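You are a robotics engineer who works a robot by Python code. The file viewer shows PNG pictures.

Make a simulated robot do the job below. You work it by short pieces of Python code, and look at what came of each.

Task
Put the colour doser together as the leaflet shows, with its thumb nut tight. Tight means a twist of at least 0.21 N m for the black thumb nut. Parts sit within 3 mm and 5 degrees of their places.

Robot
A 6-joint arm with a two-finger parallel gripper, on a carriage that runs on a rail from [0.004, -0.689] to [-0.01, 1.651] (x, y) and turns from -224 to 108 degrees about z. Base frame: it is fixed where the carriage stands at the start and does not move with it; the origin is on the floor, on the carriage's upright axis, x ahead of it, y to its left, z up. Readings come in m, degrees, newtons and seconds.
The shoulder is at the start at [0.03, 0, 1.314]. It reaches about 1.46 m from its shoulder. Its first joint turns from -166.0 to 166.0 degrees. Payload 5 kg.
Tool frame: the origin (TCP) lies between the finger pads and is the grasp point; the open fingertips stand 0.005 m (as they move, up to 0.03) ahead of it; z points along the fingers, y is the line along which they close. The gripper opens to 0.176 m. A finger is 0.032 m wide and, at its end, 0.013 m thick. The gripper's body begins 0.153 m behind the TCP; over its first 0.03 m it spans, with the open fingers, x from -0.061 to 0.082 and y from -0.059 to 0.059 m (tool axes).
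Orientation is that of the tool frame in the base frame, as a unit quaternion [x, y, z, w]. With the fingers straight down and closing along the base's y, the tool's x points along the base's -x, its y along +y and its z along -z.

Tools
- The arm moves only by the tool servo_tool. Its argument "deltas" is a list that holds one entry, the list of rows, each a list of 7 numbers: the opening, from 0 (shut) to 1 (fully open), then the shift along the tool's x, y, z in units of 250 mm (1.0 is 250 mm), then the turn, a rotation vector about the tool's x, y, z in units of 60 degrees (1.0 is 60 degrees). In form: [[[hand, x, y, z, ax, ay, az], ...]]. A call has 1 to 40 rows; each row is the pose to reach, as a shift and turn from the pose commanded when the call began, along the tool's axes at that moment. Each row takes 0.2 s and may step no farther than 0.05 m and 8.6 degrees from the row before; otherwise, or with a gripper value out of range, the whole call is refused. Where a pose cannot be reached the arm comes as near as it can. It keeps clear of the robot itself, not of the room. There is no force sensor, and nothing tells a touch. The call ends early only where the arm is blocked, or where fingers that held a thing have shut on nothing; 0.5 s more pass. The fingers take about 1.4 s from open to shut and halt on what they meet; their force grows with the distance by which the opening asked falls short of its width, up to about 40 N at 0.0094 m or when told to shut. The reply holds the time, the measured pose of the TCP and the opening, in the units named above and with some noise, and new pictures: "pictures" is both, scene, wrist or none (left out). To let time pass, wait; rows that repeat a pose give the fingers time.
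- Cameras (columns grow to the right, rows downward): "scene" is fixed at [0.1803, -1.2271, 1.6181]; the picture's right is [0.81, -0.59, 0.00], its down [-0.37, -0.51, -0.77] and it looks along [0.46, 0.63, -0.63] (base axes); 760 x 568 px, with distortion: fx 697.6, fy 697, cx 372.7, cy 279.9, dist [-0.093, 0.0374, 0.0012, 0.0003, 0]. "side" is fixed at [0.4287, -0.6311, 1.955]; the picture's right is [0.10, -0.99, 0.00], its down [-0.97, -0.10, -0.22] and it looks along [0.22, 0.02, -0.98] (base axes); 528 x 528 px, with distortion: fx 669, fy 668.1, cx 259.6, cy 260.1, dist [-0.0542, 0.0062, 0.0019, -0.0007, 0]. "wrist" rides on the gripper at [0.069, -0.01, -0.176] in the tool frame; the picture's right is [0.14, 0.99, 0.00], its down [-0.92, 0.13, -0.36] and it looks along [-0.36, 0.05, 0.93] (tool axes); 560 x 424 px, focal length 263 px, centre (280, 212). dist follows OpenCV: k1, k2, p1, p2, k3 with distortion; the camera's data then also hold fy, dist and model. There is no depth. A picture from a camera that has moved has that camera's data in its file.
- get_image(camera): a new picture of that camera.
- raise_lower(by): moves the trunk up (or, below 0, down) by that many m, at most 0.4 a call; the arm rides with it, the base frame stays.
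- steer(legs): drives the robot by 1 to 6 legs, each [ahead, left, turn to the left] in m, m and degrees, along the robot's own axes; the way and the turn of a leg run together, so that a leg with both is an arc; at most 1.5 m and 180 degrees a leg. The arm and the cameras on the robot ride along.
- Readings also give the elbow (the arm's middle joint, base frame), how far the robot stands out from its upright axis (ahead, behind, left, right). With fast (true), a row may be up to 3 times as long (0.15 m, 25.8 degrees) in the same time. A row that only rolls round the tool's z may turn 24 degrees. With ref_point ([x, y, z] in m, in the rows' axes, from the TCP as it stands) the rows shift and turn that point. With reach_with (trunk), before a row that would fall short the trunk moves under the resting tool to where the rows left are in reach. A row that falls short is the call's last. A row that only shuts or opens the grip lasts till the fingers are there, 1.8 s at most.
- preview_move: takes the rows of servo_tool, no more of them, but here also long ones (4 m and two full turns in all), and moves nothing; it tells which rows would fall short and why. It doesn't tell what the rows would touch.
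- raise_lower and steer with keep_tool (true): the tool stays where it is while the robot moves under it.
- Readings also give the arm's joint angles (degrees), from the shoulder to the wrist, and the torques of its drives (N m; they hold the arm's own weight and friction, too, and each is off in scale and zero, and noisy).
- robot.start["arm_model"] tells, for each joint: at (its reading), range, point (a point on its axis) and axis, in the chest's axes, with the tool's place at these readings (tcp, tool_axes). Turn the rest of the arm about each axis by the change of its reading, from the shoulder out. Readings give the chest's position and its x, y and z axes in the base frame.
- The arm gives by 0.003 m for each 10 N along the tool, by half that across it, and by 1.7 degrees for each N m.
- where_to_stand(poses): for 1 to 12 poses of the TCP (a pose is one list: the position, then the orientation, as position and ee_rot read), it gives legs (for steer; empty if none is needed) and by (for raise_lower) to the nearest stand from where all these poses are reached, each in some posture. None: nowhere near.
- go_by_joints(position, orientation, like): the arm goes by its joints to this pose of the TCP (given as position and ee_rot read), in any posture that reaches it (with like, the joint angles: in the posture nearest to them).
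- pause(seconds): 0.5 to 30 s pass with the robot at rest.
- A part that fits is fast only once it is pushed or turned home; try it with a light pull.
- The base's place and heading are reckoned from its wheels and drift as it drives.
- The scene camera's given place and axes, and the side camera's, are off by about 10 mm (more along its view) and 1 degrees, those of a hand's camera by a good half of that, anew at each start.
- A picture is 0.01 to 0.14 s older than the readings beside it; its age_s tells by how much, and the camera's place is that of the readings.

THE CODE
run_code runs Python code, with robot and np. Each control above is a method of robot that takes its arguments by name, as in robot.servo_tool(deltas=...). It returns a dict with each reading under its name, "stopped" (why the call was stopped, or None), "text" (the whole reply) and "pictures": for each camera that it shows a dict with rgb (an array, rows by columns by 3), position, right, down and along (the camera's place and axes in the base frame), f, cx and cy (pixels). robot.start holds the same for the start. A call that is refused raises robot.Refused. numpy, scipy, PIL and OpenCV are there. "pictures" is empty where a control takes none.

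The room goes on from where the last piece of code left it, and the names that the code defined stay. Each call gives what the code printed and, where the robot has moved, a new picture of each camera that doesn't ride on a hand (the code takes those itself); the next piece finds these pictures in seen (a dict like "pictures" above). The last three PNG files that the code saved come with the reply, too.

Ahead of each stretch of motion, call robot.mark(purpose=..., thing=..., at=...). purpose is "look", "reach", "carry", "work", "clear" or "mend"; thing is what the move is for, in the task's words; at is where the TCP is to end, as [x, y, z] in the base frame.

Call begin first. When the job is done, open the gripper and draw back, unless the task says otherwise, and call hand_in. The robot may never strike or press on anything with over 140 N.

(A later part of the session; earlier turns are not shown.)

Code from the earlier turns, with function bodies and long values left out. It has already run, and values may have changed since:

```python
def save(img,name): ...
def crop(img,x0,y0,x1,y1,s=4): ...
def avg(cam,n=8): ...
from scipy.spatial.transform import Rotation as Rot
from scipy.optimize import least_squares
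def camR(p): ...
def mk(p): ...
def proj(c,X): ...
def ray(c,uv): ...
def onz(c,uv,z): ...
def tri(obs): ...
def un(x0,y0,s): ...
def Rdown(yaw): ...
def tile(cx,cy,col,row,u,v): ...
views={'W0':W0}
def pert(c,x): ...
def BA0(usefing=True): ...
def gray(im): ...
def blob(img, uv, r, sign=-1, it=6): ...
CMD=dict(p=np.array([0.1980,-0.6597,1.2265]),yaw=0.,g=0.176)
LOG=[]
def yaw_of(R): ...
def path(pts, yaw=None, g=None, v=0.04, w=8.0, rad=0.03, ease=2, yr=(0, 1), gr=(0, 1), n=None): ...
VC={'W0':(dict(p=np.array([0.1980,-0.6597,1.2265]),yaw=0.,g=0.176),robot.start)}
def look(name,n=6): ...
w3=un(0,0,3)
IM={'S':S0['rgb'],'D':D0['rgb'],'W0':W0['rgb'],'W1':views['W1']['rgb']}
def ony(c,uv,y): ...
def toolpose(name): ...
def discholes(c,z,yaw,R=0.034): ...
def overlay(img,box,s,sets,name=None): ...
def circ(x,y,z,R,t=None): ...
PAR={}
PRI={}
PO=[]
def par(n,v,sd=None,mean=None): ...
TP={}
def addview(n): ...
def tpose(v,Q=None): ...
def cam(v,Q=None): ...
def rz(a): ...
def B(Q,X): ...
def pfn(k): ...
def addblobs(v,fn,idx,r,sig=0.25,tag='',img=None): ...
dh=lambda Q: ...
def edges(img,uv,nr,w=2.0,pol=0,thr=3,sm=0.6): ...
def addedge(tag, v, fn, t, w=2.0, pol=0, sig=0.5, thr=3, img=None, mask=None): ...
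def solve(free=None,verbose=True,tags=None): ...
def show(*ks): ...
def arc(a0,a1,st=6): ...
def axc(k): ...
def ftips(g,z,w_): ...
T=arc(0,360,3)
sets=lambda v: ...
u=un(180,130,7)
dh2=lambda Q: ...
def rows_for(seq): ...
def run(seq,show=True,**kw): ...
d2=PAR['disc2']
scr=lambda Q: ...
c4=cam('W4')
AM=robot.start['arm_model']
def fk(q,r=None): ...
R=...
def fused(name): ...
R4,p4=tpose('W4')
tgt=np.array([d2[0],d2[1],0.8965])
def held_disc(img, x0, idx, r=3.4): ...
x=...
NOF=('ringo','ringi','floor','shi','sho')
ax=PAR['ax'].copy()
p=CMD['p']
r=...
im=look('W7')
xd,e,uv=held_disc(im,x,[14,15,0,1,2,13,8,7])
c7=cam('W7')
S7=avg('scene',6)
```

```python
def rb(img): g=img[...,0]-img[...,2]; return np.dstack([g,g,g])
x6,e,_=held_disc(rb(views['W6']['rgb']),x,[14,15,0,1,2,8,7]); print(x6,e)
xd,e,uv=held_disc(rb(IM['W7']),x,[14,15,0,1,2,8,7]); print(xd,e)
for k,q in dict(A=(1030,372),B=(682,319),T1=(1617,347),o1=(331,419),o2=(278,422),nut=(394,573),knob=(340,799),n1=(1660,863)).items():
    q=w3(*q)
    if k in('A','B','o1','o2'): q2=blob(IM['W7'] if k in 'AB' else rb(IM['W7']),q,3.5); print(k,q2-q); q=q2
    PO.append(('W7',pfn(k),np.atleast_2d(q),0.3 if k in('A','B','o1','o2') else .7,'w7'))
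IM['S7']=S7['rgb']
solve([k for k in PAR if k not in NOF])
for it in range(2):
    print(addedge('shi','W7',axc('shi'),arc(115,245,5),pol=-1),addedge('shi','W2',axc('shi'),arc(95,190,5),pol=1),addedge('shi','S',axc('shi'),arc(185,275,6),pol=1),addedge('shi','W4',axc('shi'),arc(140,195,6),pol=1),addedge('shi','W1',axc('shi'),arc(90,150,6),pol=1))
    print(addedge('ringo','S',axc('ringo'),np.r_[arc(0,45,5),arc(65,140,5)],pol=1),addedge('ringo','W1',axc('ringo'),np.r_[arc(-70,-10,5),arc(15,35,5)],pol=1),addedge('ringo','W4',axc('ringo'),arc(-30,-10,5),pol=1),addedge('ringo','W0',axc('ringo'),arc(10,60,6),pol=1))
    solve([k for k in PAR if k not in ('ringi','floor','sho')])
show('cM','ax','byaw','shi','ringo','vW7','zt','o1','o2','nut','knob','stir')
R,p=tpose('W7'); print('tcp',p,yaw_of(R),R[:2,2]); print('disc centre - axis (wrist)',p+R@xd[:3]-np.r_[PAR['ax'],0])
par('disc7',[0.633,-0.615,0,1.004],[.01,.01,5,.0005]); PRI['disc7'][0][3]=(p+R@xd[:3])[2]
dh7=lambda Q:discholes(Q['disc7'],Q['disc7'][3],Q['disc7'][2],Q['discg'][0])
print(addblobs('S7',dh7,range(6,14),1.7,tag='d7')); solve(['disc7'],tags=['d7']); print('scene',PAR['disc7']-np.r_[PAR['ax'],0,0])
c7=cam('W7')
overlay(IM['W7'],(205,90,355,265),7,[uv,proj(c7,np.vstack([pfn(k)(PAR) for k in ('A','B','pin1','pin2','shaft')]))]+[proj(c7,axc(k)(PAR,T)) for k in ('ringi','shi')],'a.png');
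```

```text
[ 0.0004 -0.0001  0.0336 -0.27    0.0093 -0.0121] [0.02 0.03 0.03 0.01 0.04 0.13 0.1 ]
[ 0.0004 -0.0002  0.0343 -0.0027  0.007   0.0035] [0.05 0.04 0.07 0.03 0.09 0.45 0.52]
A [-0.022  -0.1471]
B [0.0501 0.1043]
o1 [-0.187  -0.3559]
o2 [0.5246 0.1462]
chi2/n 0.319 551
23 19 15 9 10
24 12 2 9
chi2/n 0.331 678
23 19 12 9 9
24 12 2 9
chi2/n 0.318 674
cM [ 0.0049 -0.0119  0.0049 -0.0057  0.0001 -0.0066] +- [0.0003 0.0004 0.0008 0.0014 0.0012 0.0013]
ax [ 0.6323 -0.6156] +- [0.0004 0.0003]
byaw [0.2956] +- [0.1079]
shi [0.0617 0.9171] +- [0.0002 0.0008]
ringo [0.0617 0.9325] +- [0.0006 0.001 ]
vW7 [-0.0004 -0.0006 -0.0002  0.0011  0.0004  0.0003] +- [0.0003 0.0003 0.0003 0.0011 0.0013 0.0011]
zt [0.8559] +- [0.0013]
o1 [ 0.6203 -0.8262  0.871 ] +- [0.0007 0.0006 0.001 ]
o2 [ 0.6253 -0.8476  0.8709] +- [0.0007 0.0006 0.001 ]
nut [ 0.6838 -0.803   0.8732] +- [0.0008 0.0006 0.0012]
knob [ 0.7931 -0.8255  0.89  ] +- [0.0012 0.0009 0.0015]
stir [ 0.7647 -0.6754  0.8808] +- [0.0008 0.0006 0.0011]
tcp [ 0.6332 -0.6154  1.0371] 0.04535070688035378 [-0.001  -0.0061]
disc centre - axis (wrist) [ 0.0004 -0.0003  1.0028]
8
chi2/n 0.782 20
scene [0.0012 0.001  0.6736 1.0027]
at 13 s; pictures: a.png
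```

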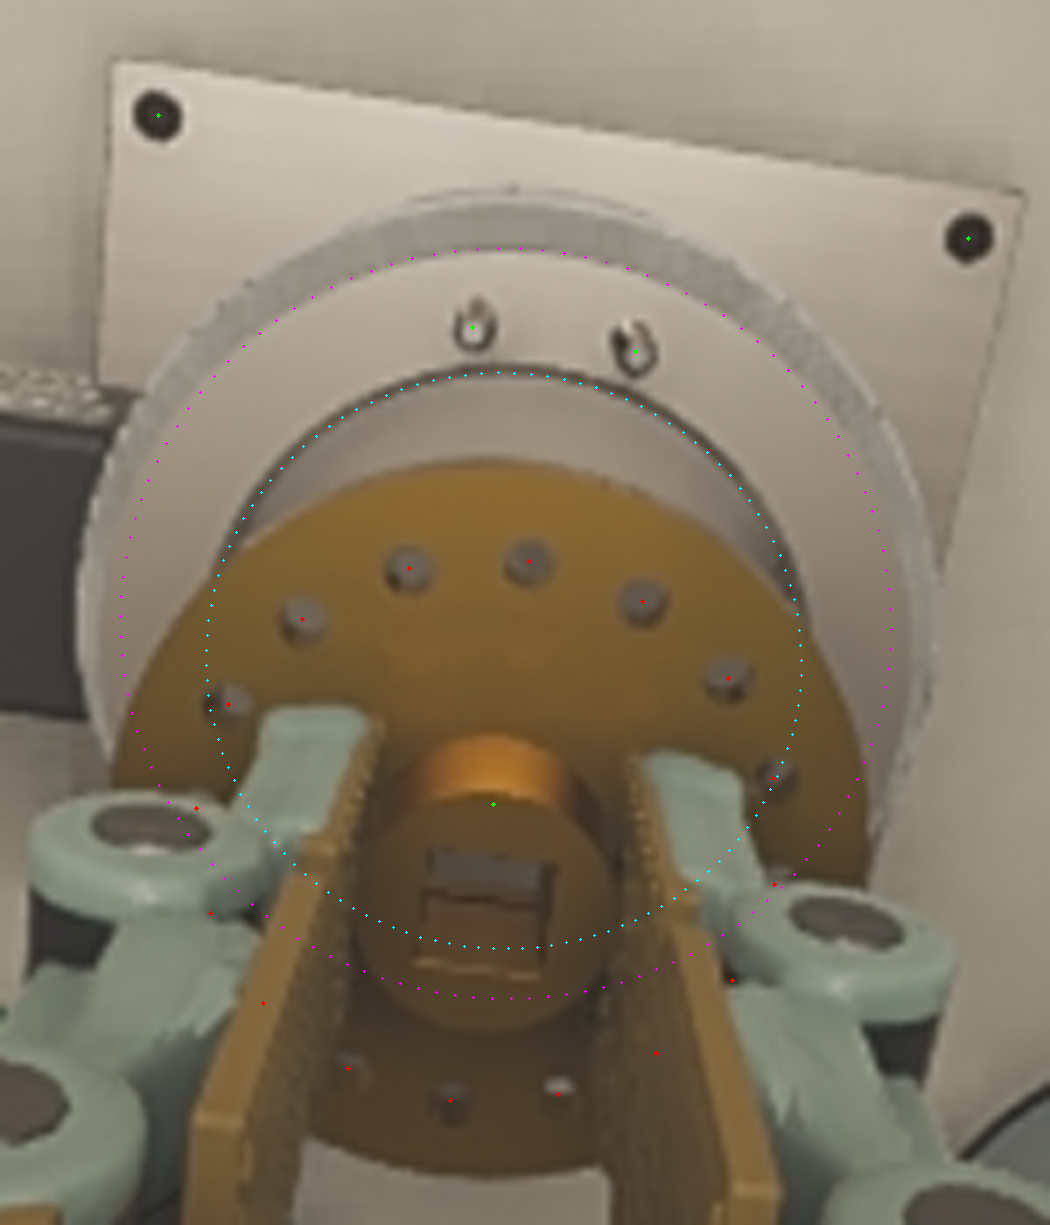

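```python
def locate(n,keys='AB',sh=None,extra=(),pol=0,sdp=.0007):
    # refine the pose of wrist view n on the base's screws and rim
    addview(n); par('v'+n,np.zeros(6),[sdp,sdp,.0005]+[.0015]*3); tag='loc'+n
    PO[:]=[o for o in PO if o[4]!=tag]
    for k in list(keys)+list(extra):
        X=np.ravel(pfn(k)(PAR)); c=cam(n); q=proj(c,X)[0]; rad=(0.0042 if k in 'ABCD' else .0036)*263/((X-c['t'])@c['R'][:,2])
        q2=blob(IM[n] if k in 'ABCD' else rb(IM[n]),q,rad)
        if np.linalg.norm(q2-q)<4: PO.append((n,pfn(k),np.atleast_2d(q2),0.2 if k in 'ABCD' else .4,tag))
        else: print('lost',k)
    solve(['v'+n],tags=[tag],verbose=False)
    if sh is not None:
        addedge(tag,n,axc('shi'),sh,w=1.5,pol=pol); solve(['v'+n],tags=[tag])
    R,p=tpose(n); print(n,'tcp',p,'- cmd mm',np.round((p-CMD['p'])*1e3,2),'yaw',round(yaw_of(R),2),R[:2,2]); return R,p
ax=PAR['ax'].copy()
r=run(path([CMD['p']+[-0.0005,0.0002,1.0145-1.038]],yaw=0.3,v=0.01))
im=look('W8'); R,p=locate('W8',sh=arc(130,230,5),pol=-1)
xd,e,uv=held_disc(rb(im),x6,[14,15,0,1,2,8]); print(xd,e); print('disc - axis',p+R@xd[:3]-np.r_[ax,0],p+R@x6[:3]-np.r_[ax,0])
overlay(im,(205,90,355,265),7,[uv,proj(cam('W8'),np.vstack([pfn(k)(PAR) for k in ('A','B','pin1','pin2','shaft')]))]+[proj(cam('W8'),axc(k)(PAR,T)) for k in ('shi',)],'a.png');
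```

```text
t 14.4 stopped None cmd [ 0.6317 -0.6159  1.0145] 0.3 err mm [ 0.6  1.7 -1.4] yaw 0.46 z [ 0.    -0.002] grip 0.0277
   q [45.5, 51.0, 0.0, 90.6, -0.1, 38.3, -45.9] tau [0.0, -81.0, -0.48, -15.95, 0.32, 0.02, -0.52]
W8 tcp from camera data - cmd (mm) [-0.54  1.36 -1.52] yaw 0.5 [-0.0016 -0.0011]
chi2/n 0.75 30
W8 tcp [ 0.6323 -0.6158  1.0134] - cmd mm [ 0.59  0.18 -1.07] yaw 0.45 [ 0.0003 -0.0017]
[ 0.0012 -0.0001  0.0321 -0.5163 -0.0193 -0.0056] [0.11 0.24 0.09 0.22 0.35 0.08]
disc - axis [-0.0013 -0.0004  0.9814] [-0.0005 -0.0004  0.9798]
at 14 s; pictures: scene, side, a.png
```

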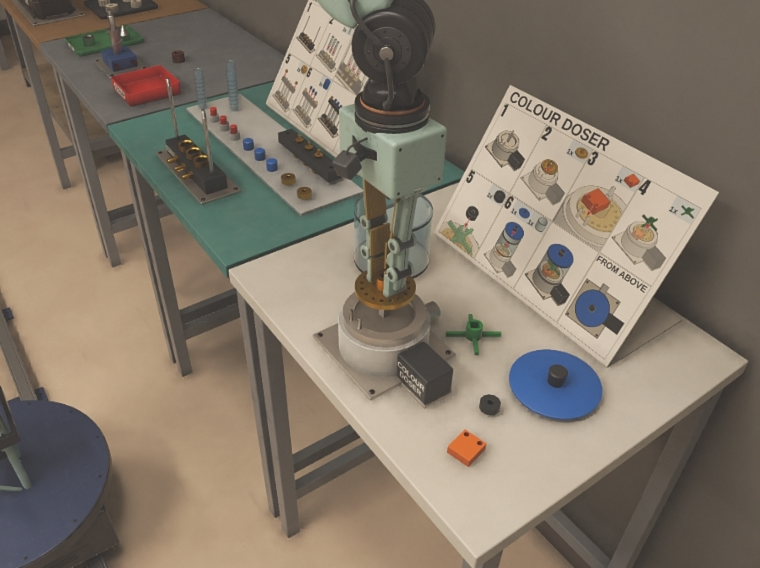

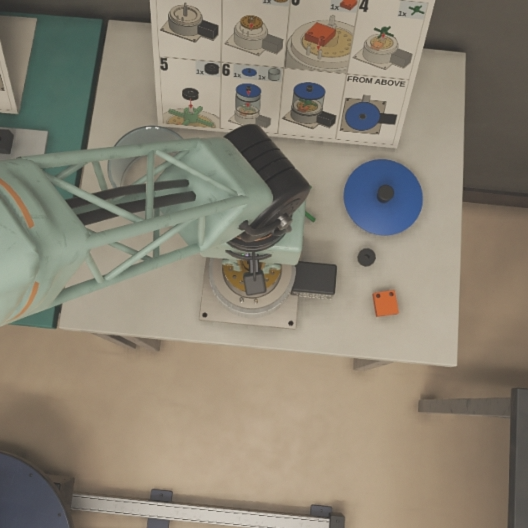

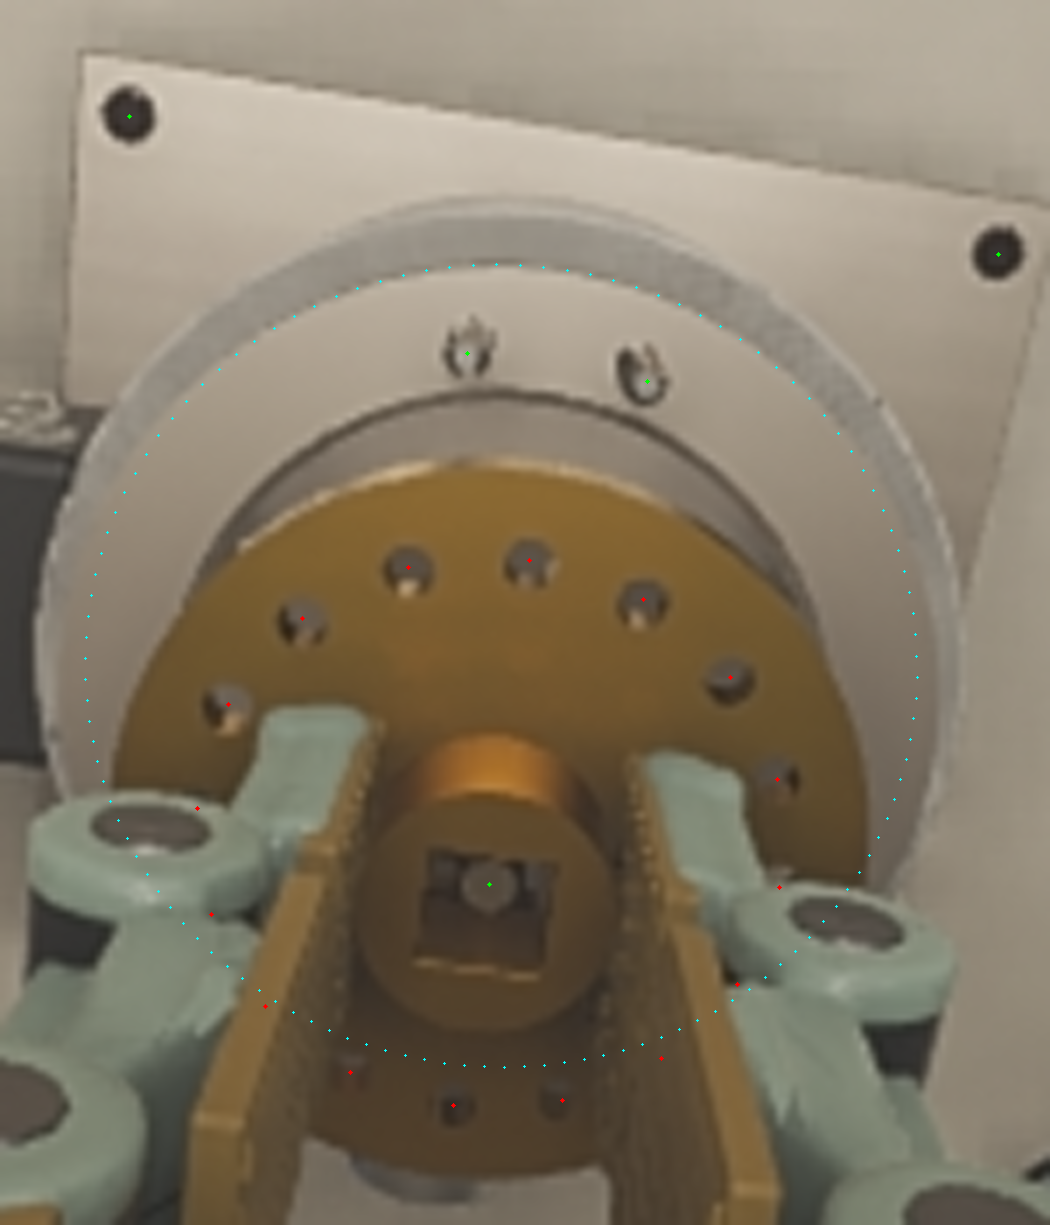

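```python
def zerr(r): 
    return ((r['position'][2]+fk(r['joint angles'])[1][2]+r['chest position'][2]-1.3148)/2-CMD['p'][2])*1e3
PO.append(('W8',pfn('shaft'),np.atleast_2d(un(205,90,7)(489,886)),0.4,'w8'))
xy=CMD['p'][:2]+[0.0003,0.0002]
r=run(path([[*xy,1.007]],v=0.004,ease=0)); print(zerr(r))
im=look('W9'); xd,e,uv=held_disc(rb(im),x6,[14,15,0,1,2,8]); print(xd,e)
if zerr(r)<1.2 and not r['stopped'] and xd[2]>0.031:
    r=run(path([[*xy,0.9665]],v=0.012)); print(zerr(r))
    im=look('W10'); xd,e,uv=held_disc(rb(im),x6,[14,15,0,1,2,8]); print(xd,e)
overlay(im,(190,90,370,265),6,[uv],'a.png')
S10=avg('scene',6); save(crop(S10['rgb'],330,250,450,360,8),'b.png')
```

```text
t 15.8 stopped None cmd [ 0.632  -0.6157  1.007 ] 0.3 err mm [ 0.7  0.4 -1.3] yaw 0.57 z [ 0.004 -0.002] grip 0.0277
   q [45.6, 51.5, 0.0, 90.8, 0.1, 37.5, -46.2] tau [1.7, -81.16, -0.63, -15.3, -0.49, 0.63, -0.4]
-0.9684600771782126
W9 tcp from camera data - cmd (mm) [ 0.49 -0.33 -1.69] yaw 0.4 [ 0.0019 -0.0015]
[ 0.0014 -0.0003  0.0315 -0.0863  0.0142 -0.0031] [0.12 0.15 0.24 0.04 0.26 0.04]
t 17.5 stopped None cmd [ 0.632  -0.6157  0.9665] 0.3 err mm [-0.1 -0.2 -1.1] yaw 0.46 z [ 0.    -0.002] grip 0.0277
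   q [45.5, 54.2, 0.0, 90.7, -0.1, 35.0, -46.0] tau [3.44, -82.17, -0.42, -16.14, -0.47, 0.38, -0.45]
-0.6120998223205776
W10 tcp from camera data - cmd (mm) [-0.32 -0.79 -1.36] yaw 0.48 [ 0.0008 -0.0018]
[ 0.0011  0.      0.0322 -0.4823  0.018  -0.0073] [0.04 0.09 0.18 0.27 0.31 0.11]
at 17 s; pictures: scene, side, a.png, b.png
```

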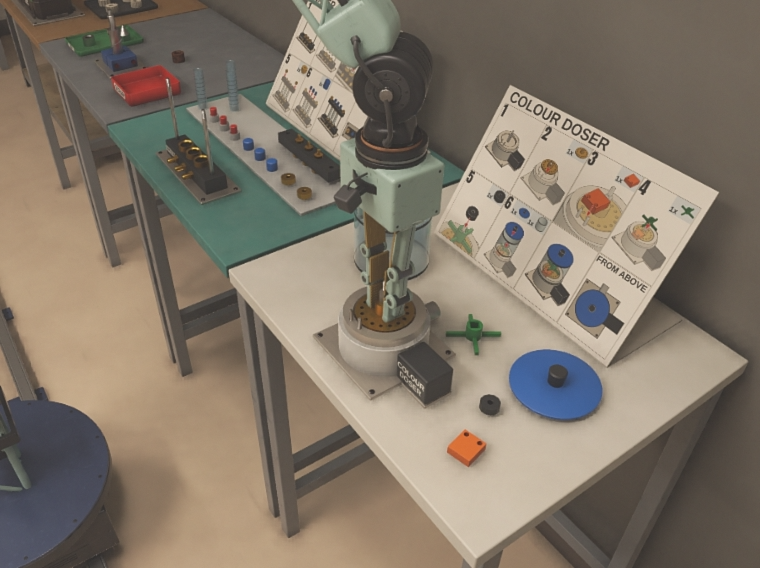

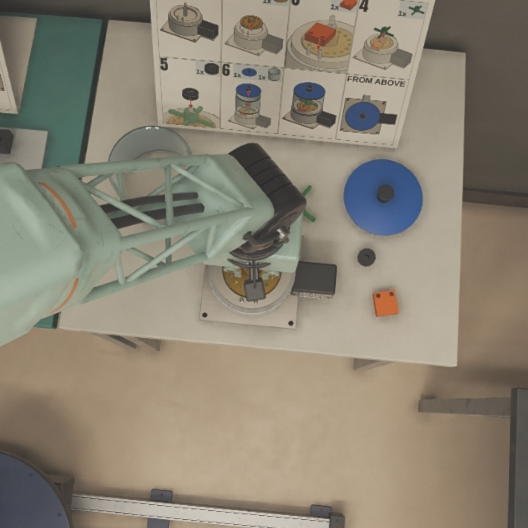

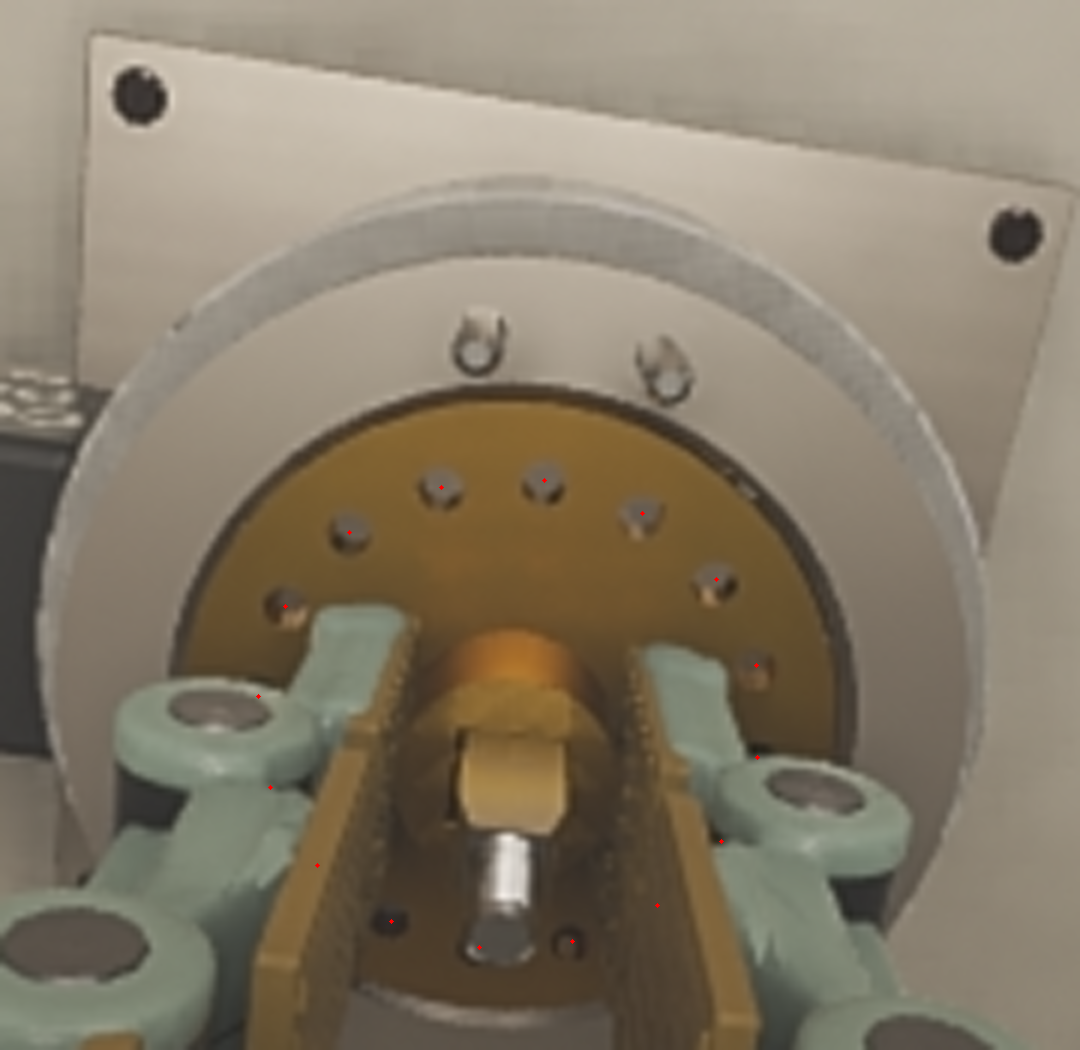

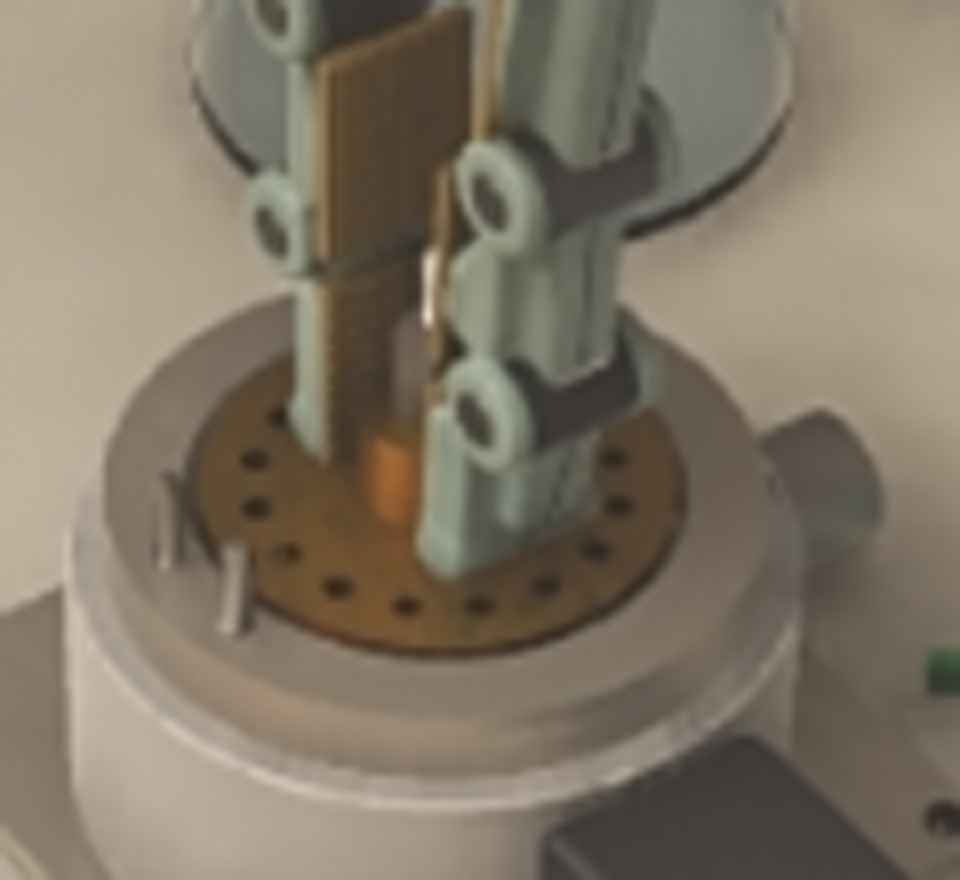

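```python
robot.mark(purpose='work',thing='brass dosing disc',at=[float(xy[0]),float(xy[1]),0.963])
r=run(path([[*xy,0.963]],v=0.002,ease=0)); print(zerr(r))
im=look('W11'); xd,e,uv=held_disc(rb(im),x6,[14,15,0,1,2,9,7]); print(xd,e)
R,p=locate('W10',sh=arc(115,245,5),pol=-1); par('vW10',PAR['vW10'],[.0004]*3+[.0015]*3,np.zeros(6))
u=un(190,90,6)
for k,q in dict(pin2=(478,354),pin1=(667,384),shaft=(499,938)).items(): PO.append(('W10',pfn(k),np.atleast_2d(u(*q)),0.3,'w10'))
solve([k for k in PAR if k not in ('ringi','floor','sho')]); show('ax','byaw','pin','ztop','cM','zt','shi')
R,p=locate('W11',sh=arc(115,245,5),pol=-1)
save(np.hstack([crop(IM['W7'],70,100,130,160,12),crop(IM['D'],355,273,415,333,12)]),'a.png')
save(crop(IM['S'],440,425,495,475,16),'b.png')
save(crop(im,0,0,560,424,2),'c.png')
```

```text
t 18.0 stopped None cmd [ 0.632  -0.6157  0.963 ] 0.3 err mm [0.4 0.5 1.1] yaw 0.34 z [0.002 0.002] grip 0.0277
   q [45.6, 54.3, 0.0, 90.6, 0.2, 35.0, -46.2] tau [3.63, -79.49, -0.21, -14.75, -0.91, -0.01, -0.57]
1.8052096042958654
W11 tcp from camera data - cmd (mm) [ 0.77  0.5  -0.27] yaw 0.27 [0.0016 0.0019]
[ 0.0012 -0.0002  0.0326 -0.6068  0.0273 -0.0053] [0.07 0.11 0.33 0.16 0.21 1.04 1.13]
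chi2/n 1.043 30
W10 tcp [ 0.6322 -0.6158  0.9653] - cmd mm [ 0.22 -0.03  2.35] yaw 0.49 [ 0.0013 -0.0019]
chi2/n 0.369 762
ax [ 0.6324 -0.6153] +- [0.0004 0.0003]
byaw [0.3614] +- [0.0903]
pin [0.0526 0.0108 0.9519] +- [0.0003 0.0002 0.0012]
ztop [0.9896] +- [0.0008]
cM [ 0.0048 -0.0122  0.0047 -0.0069  0.0003 -0.0072] +- [0.0003 0.0003 0.0007 0.0012 0.001  0.0012]
zt [0.8564] +- [0.0012]
shi [0.0618 0.9176] +- [0.0001 0.0008]
chi2/n 1.184 31
W11 tcp [ 0.6323 -0.6157  0.9639] - cmd mm [0.31 0.03 0.87] yaw 0.39 [0.003  0.0011]
at 18 s; pictures: scene, side, a.png, b.png, c.png
```

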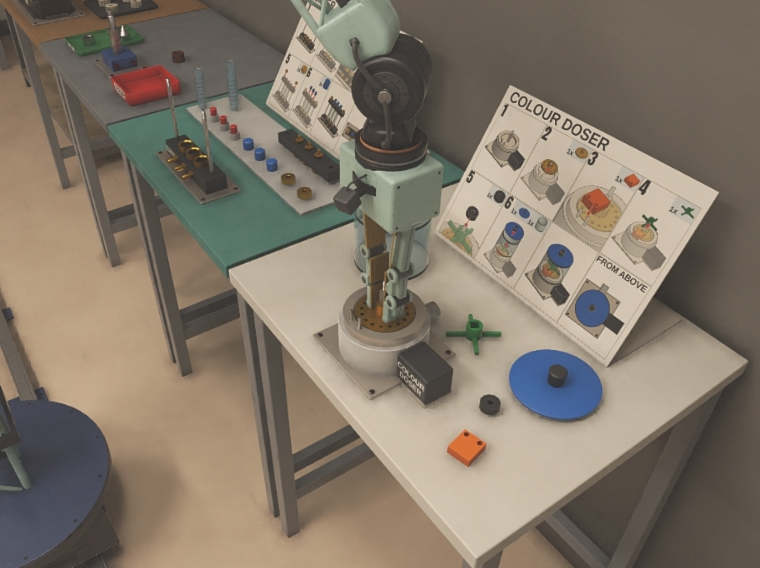

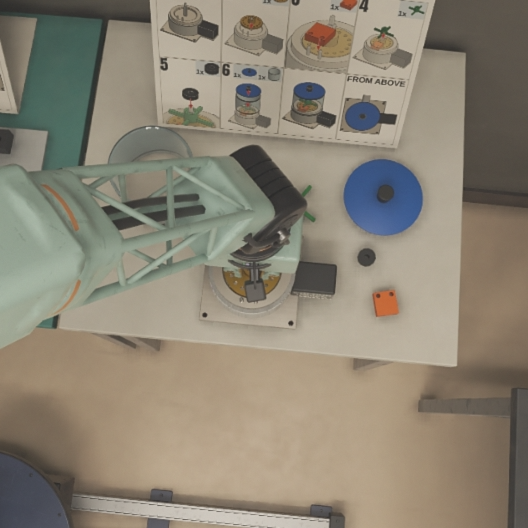

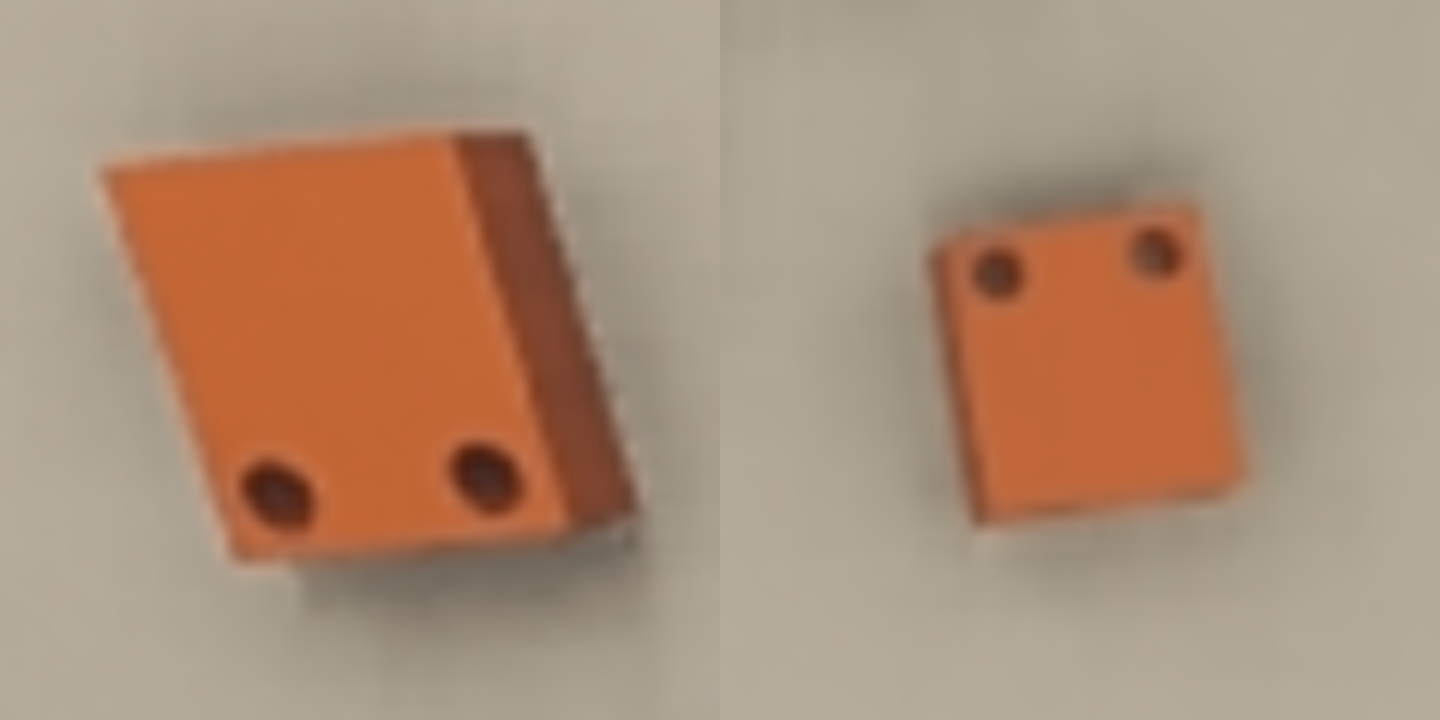

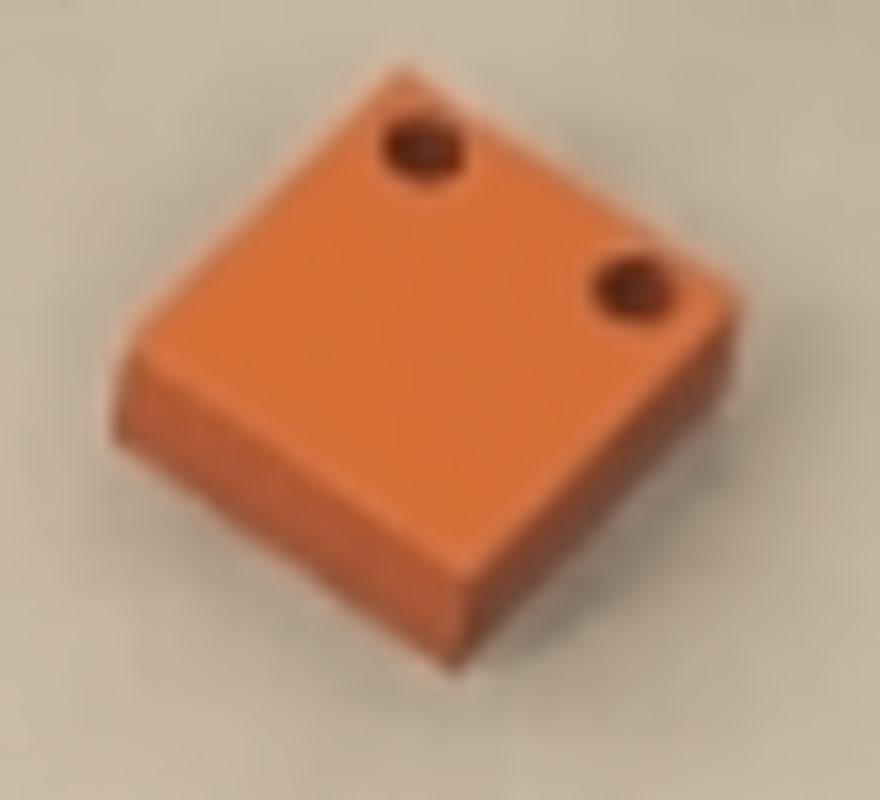

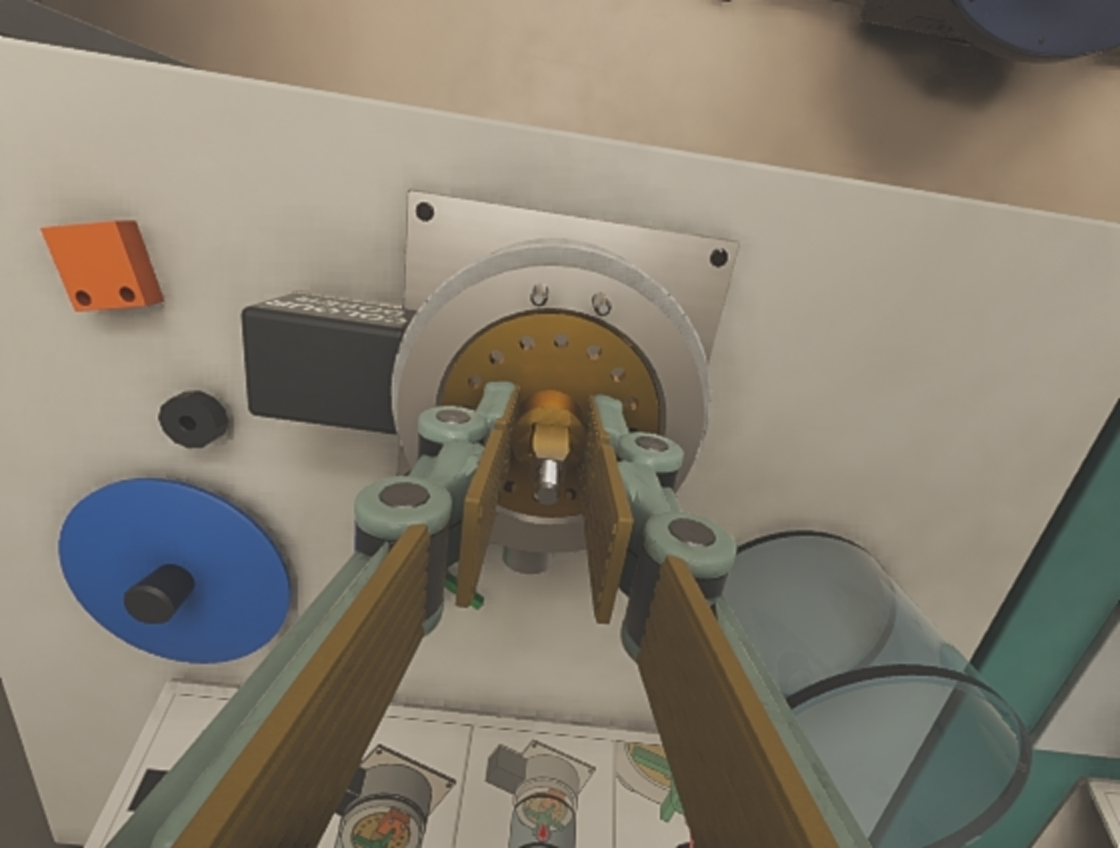

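```python
par('blk',[0.6228,-0.837,13.1],[.02,.02,10]);par('blkg',[0.005,0.033,0.017,0.871,0.011])
def blkloc(g,h=0.0145):
    a_,b_,w_,z,s=g
    return np.array([[0,s,0],[0,-s,0],[a_,w_,0],[a_,-w_,0],[-b_,-w_,0],[-b_,w_,0],[a_,w_,-h],[a_,-w_,-h],[-b_,-w_,-h],[-b_,w_,-h]])
def blkw(Q): return blkloc(Q['blkg'],Q['blkg'][3]-Q['zt'][0])@rz(Q['blk'][2]).T+np.r_[Q['blk'][:2],Q['blkg'][3]]
def addpts(v,fn,d,u,sig=0.35,tag=''):
    idx=list(d); PO.append((v,lambda Q:fn(Q)[idx],np.array([u(*d[i]) for i in idx]),sig,tag))
addpts('W7',blkw,{0:(486,478),1:(278,495),2:(576,534),3:(236,566),4:(98,167),5:(451,131),6:(640,512),9:(526,132)},un(70,100,12),tag='blk')
addpts('D',blkw,{0:(277,274),1:(435,253),3:(476,202),4:(529,485),2:(225,238),9:(254,530)},un(355,273,12),tag='blk')
addpts('S',blkw,{0:(423,149),1:(633,289),2:(404,58),3:(749,293),4:(467,580),5:(130,342),8:(455,680),9:(108,436)},un(440,425,16),tag='blk')
solve([k for k in PAR if k not in ('ringi','floor','sho')]); show('blk','blkg','zt','ax')
bc=blkw(PAR)[2:6].mean(0); print(bc)
robot.mark(purpose='clear',thing='brass dosing disc',at=[float(xy[0]),float(xy[1]),1.04])
r=run([(CMD['p']+[0,0,0.001],CMD['yaw'],0.062),(CMD['p']+[0,0,0.001],CMD['yaw'],0.062)])
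robot.mark(purpose='reach',thing='orange scraper block',at=[float(bc[0]),float(bc[1]),0.889])
sq=path([[*xy,1.05],[bc[0],bc[1],1.03],[bc[0],bc[1],0.925]],yaw=PAR['blk'][2]-180,rad=0.05,w=8.55,yr=(0.05,1),ease=1)
print(len(sq),robot.preview_move(deltas=[rows_for(sq)])['text'])
for s in sq[:9]: print(s)
```

```text
chi2/n 0.395 845
blk [ 0.6235 -0.8367 13.4405] +- [0.0006 0.0005 0.2709]
blkg [0.0063 0.0328 0.0179 0.8708 0.011 ] +- [0.0003 0.0003 0.0001 0.0009 0.0002]
zt [0.8574] +- [0.0009]
ax [ 0.6325 -0.6153] +- [0.0003 0.0002]
[ 0.6106 -0.8397  0.8708]
t 19.0 stopped None cmd [ 0.632  -0.6157  0.964 ] 0.3 err mm [-0.3 -0.7  0.1] yaw 0.34 z [0. 0.] grip 0.0619
   q [45.6, 54.3, 0.0, 90.5, -0.1, 35.1, -46.0] tau [-0.97, -76.18, -0.3, -12.94, 0.47, 0.48, -0.54]
22 every row is in reach
(array([ 0.632 , -0.6157,  0.9731]), np.float64(0.3), np.float64(0.062))
(array([ 0.632 , -0.6157,  0.9912]), np.float64(-3.4637485095400398), np.float64(0.062))
(array([ 0.632 , -0.6159,  1.0093]), np.float64(-11.827634086295685), np.float64(0.062))
(array([ 0.6316, -0.6194,  1.027 ]), np.float64(-20.19151966305133), np.float64(0.062))
(array([ 0.6305, -0.6313,  1.0402]), np.float64(-28.555405239806973), np.float64(0.062))
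(array([ 0.6288, -0.6484,  1.0455]), np.float64(-36.91929081656263), np.float64(0.062))
(array([ 0.6271, -0.6664,  1.0455]), np.float64(-45.28317639331828), np.float64(0.062))
(array([ 0.6254, -0.6844,  1.0439]), np.float64(-53.64706197007392), np.float64(0.062))
(array([ 0.6237, -0.7024,  1.0423]), np.float64(-62.01094754682957), np.float64(0.062))
at 19 s; pictures: scene, side
```

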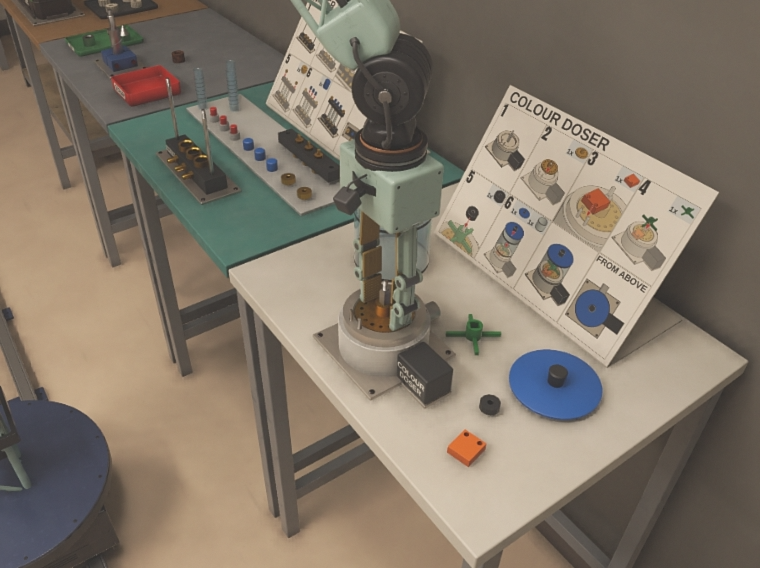

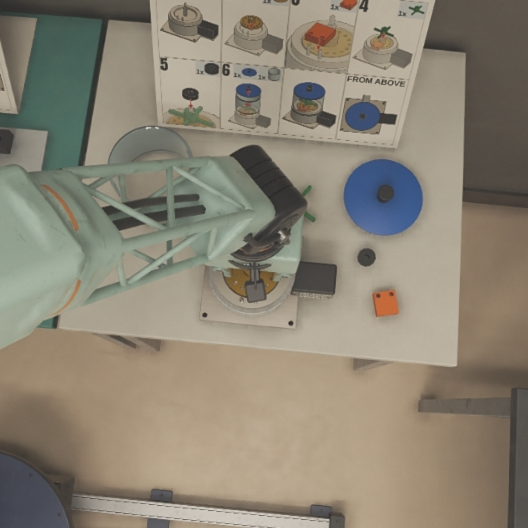

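```python
r=run(sq)
im=look('W12');addview('W12');c_=cam('W12')
overlay(im,(0,0,560,424),3,[proj(c_,blkw(PAR)),proj(c_,np.vstack([pfn(k)(PAR) for k in ('A','B','C','T2','nut','stir','knob','shaft')]))],'a.png')
overlay(im,(225,150,325,250),10,[proj(c_,blkw(PAR))],'b.png');
```

```text
t 24.0 stopped None cmd [ 0.6106 -0.8397  0.925 ] -166.56 err mm [-0.5 -0.8  0.7] yaw -166.45 z [ 0.0005 -0.004 ] grip 0.0619
   q [55.3, 68.5, 0.0, 59.2, -0.1, 52.1, 111.3] tau [-1.52, -90.9, -0.52, -18.37, 0.14, 0.27, -0.4]
W12 tcp from camera data - cmd (mm) [-0.93 -1.48 -0.37] yaw -166.59 [ 0.0009 -0.0034]
at 24 s; pictures: scene, side, a.png, b.png
```

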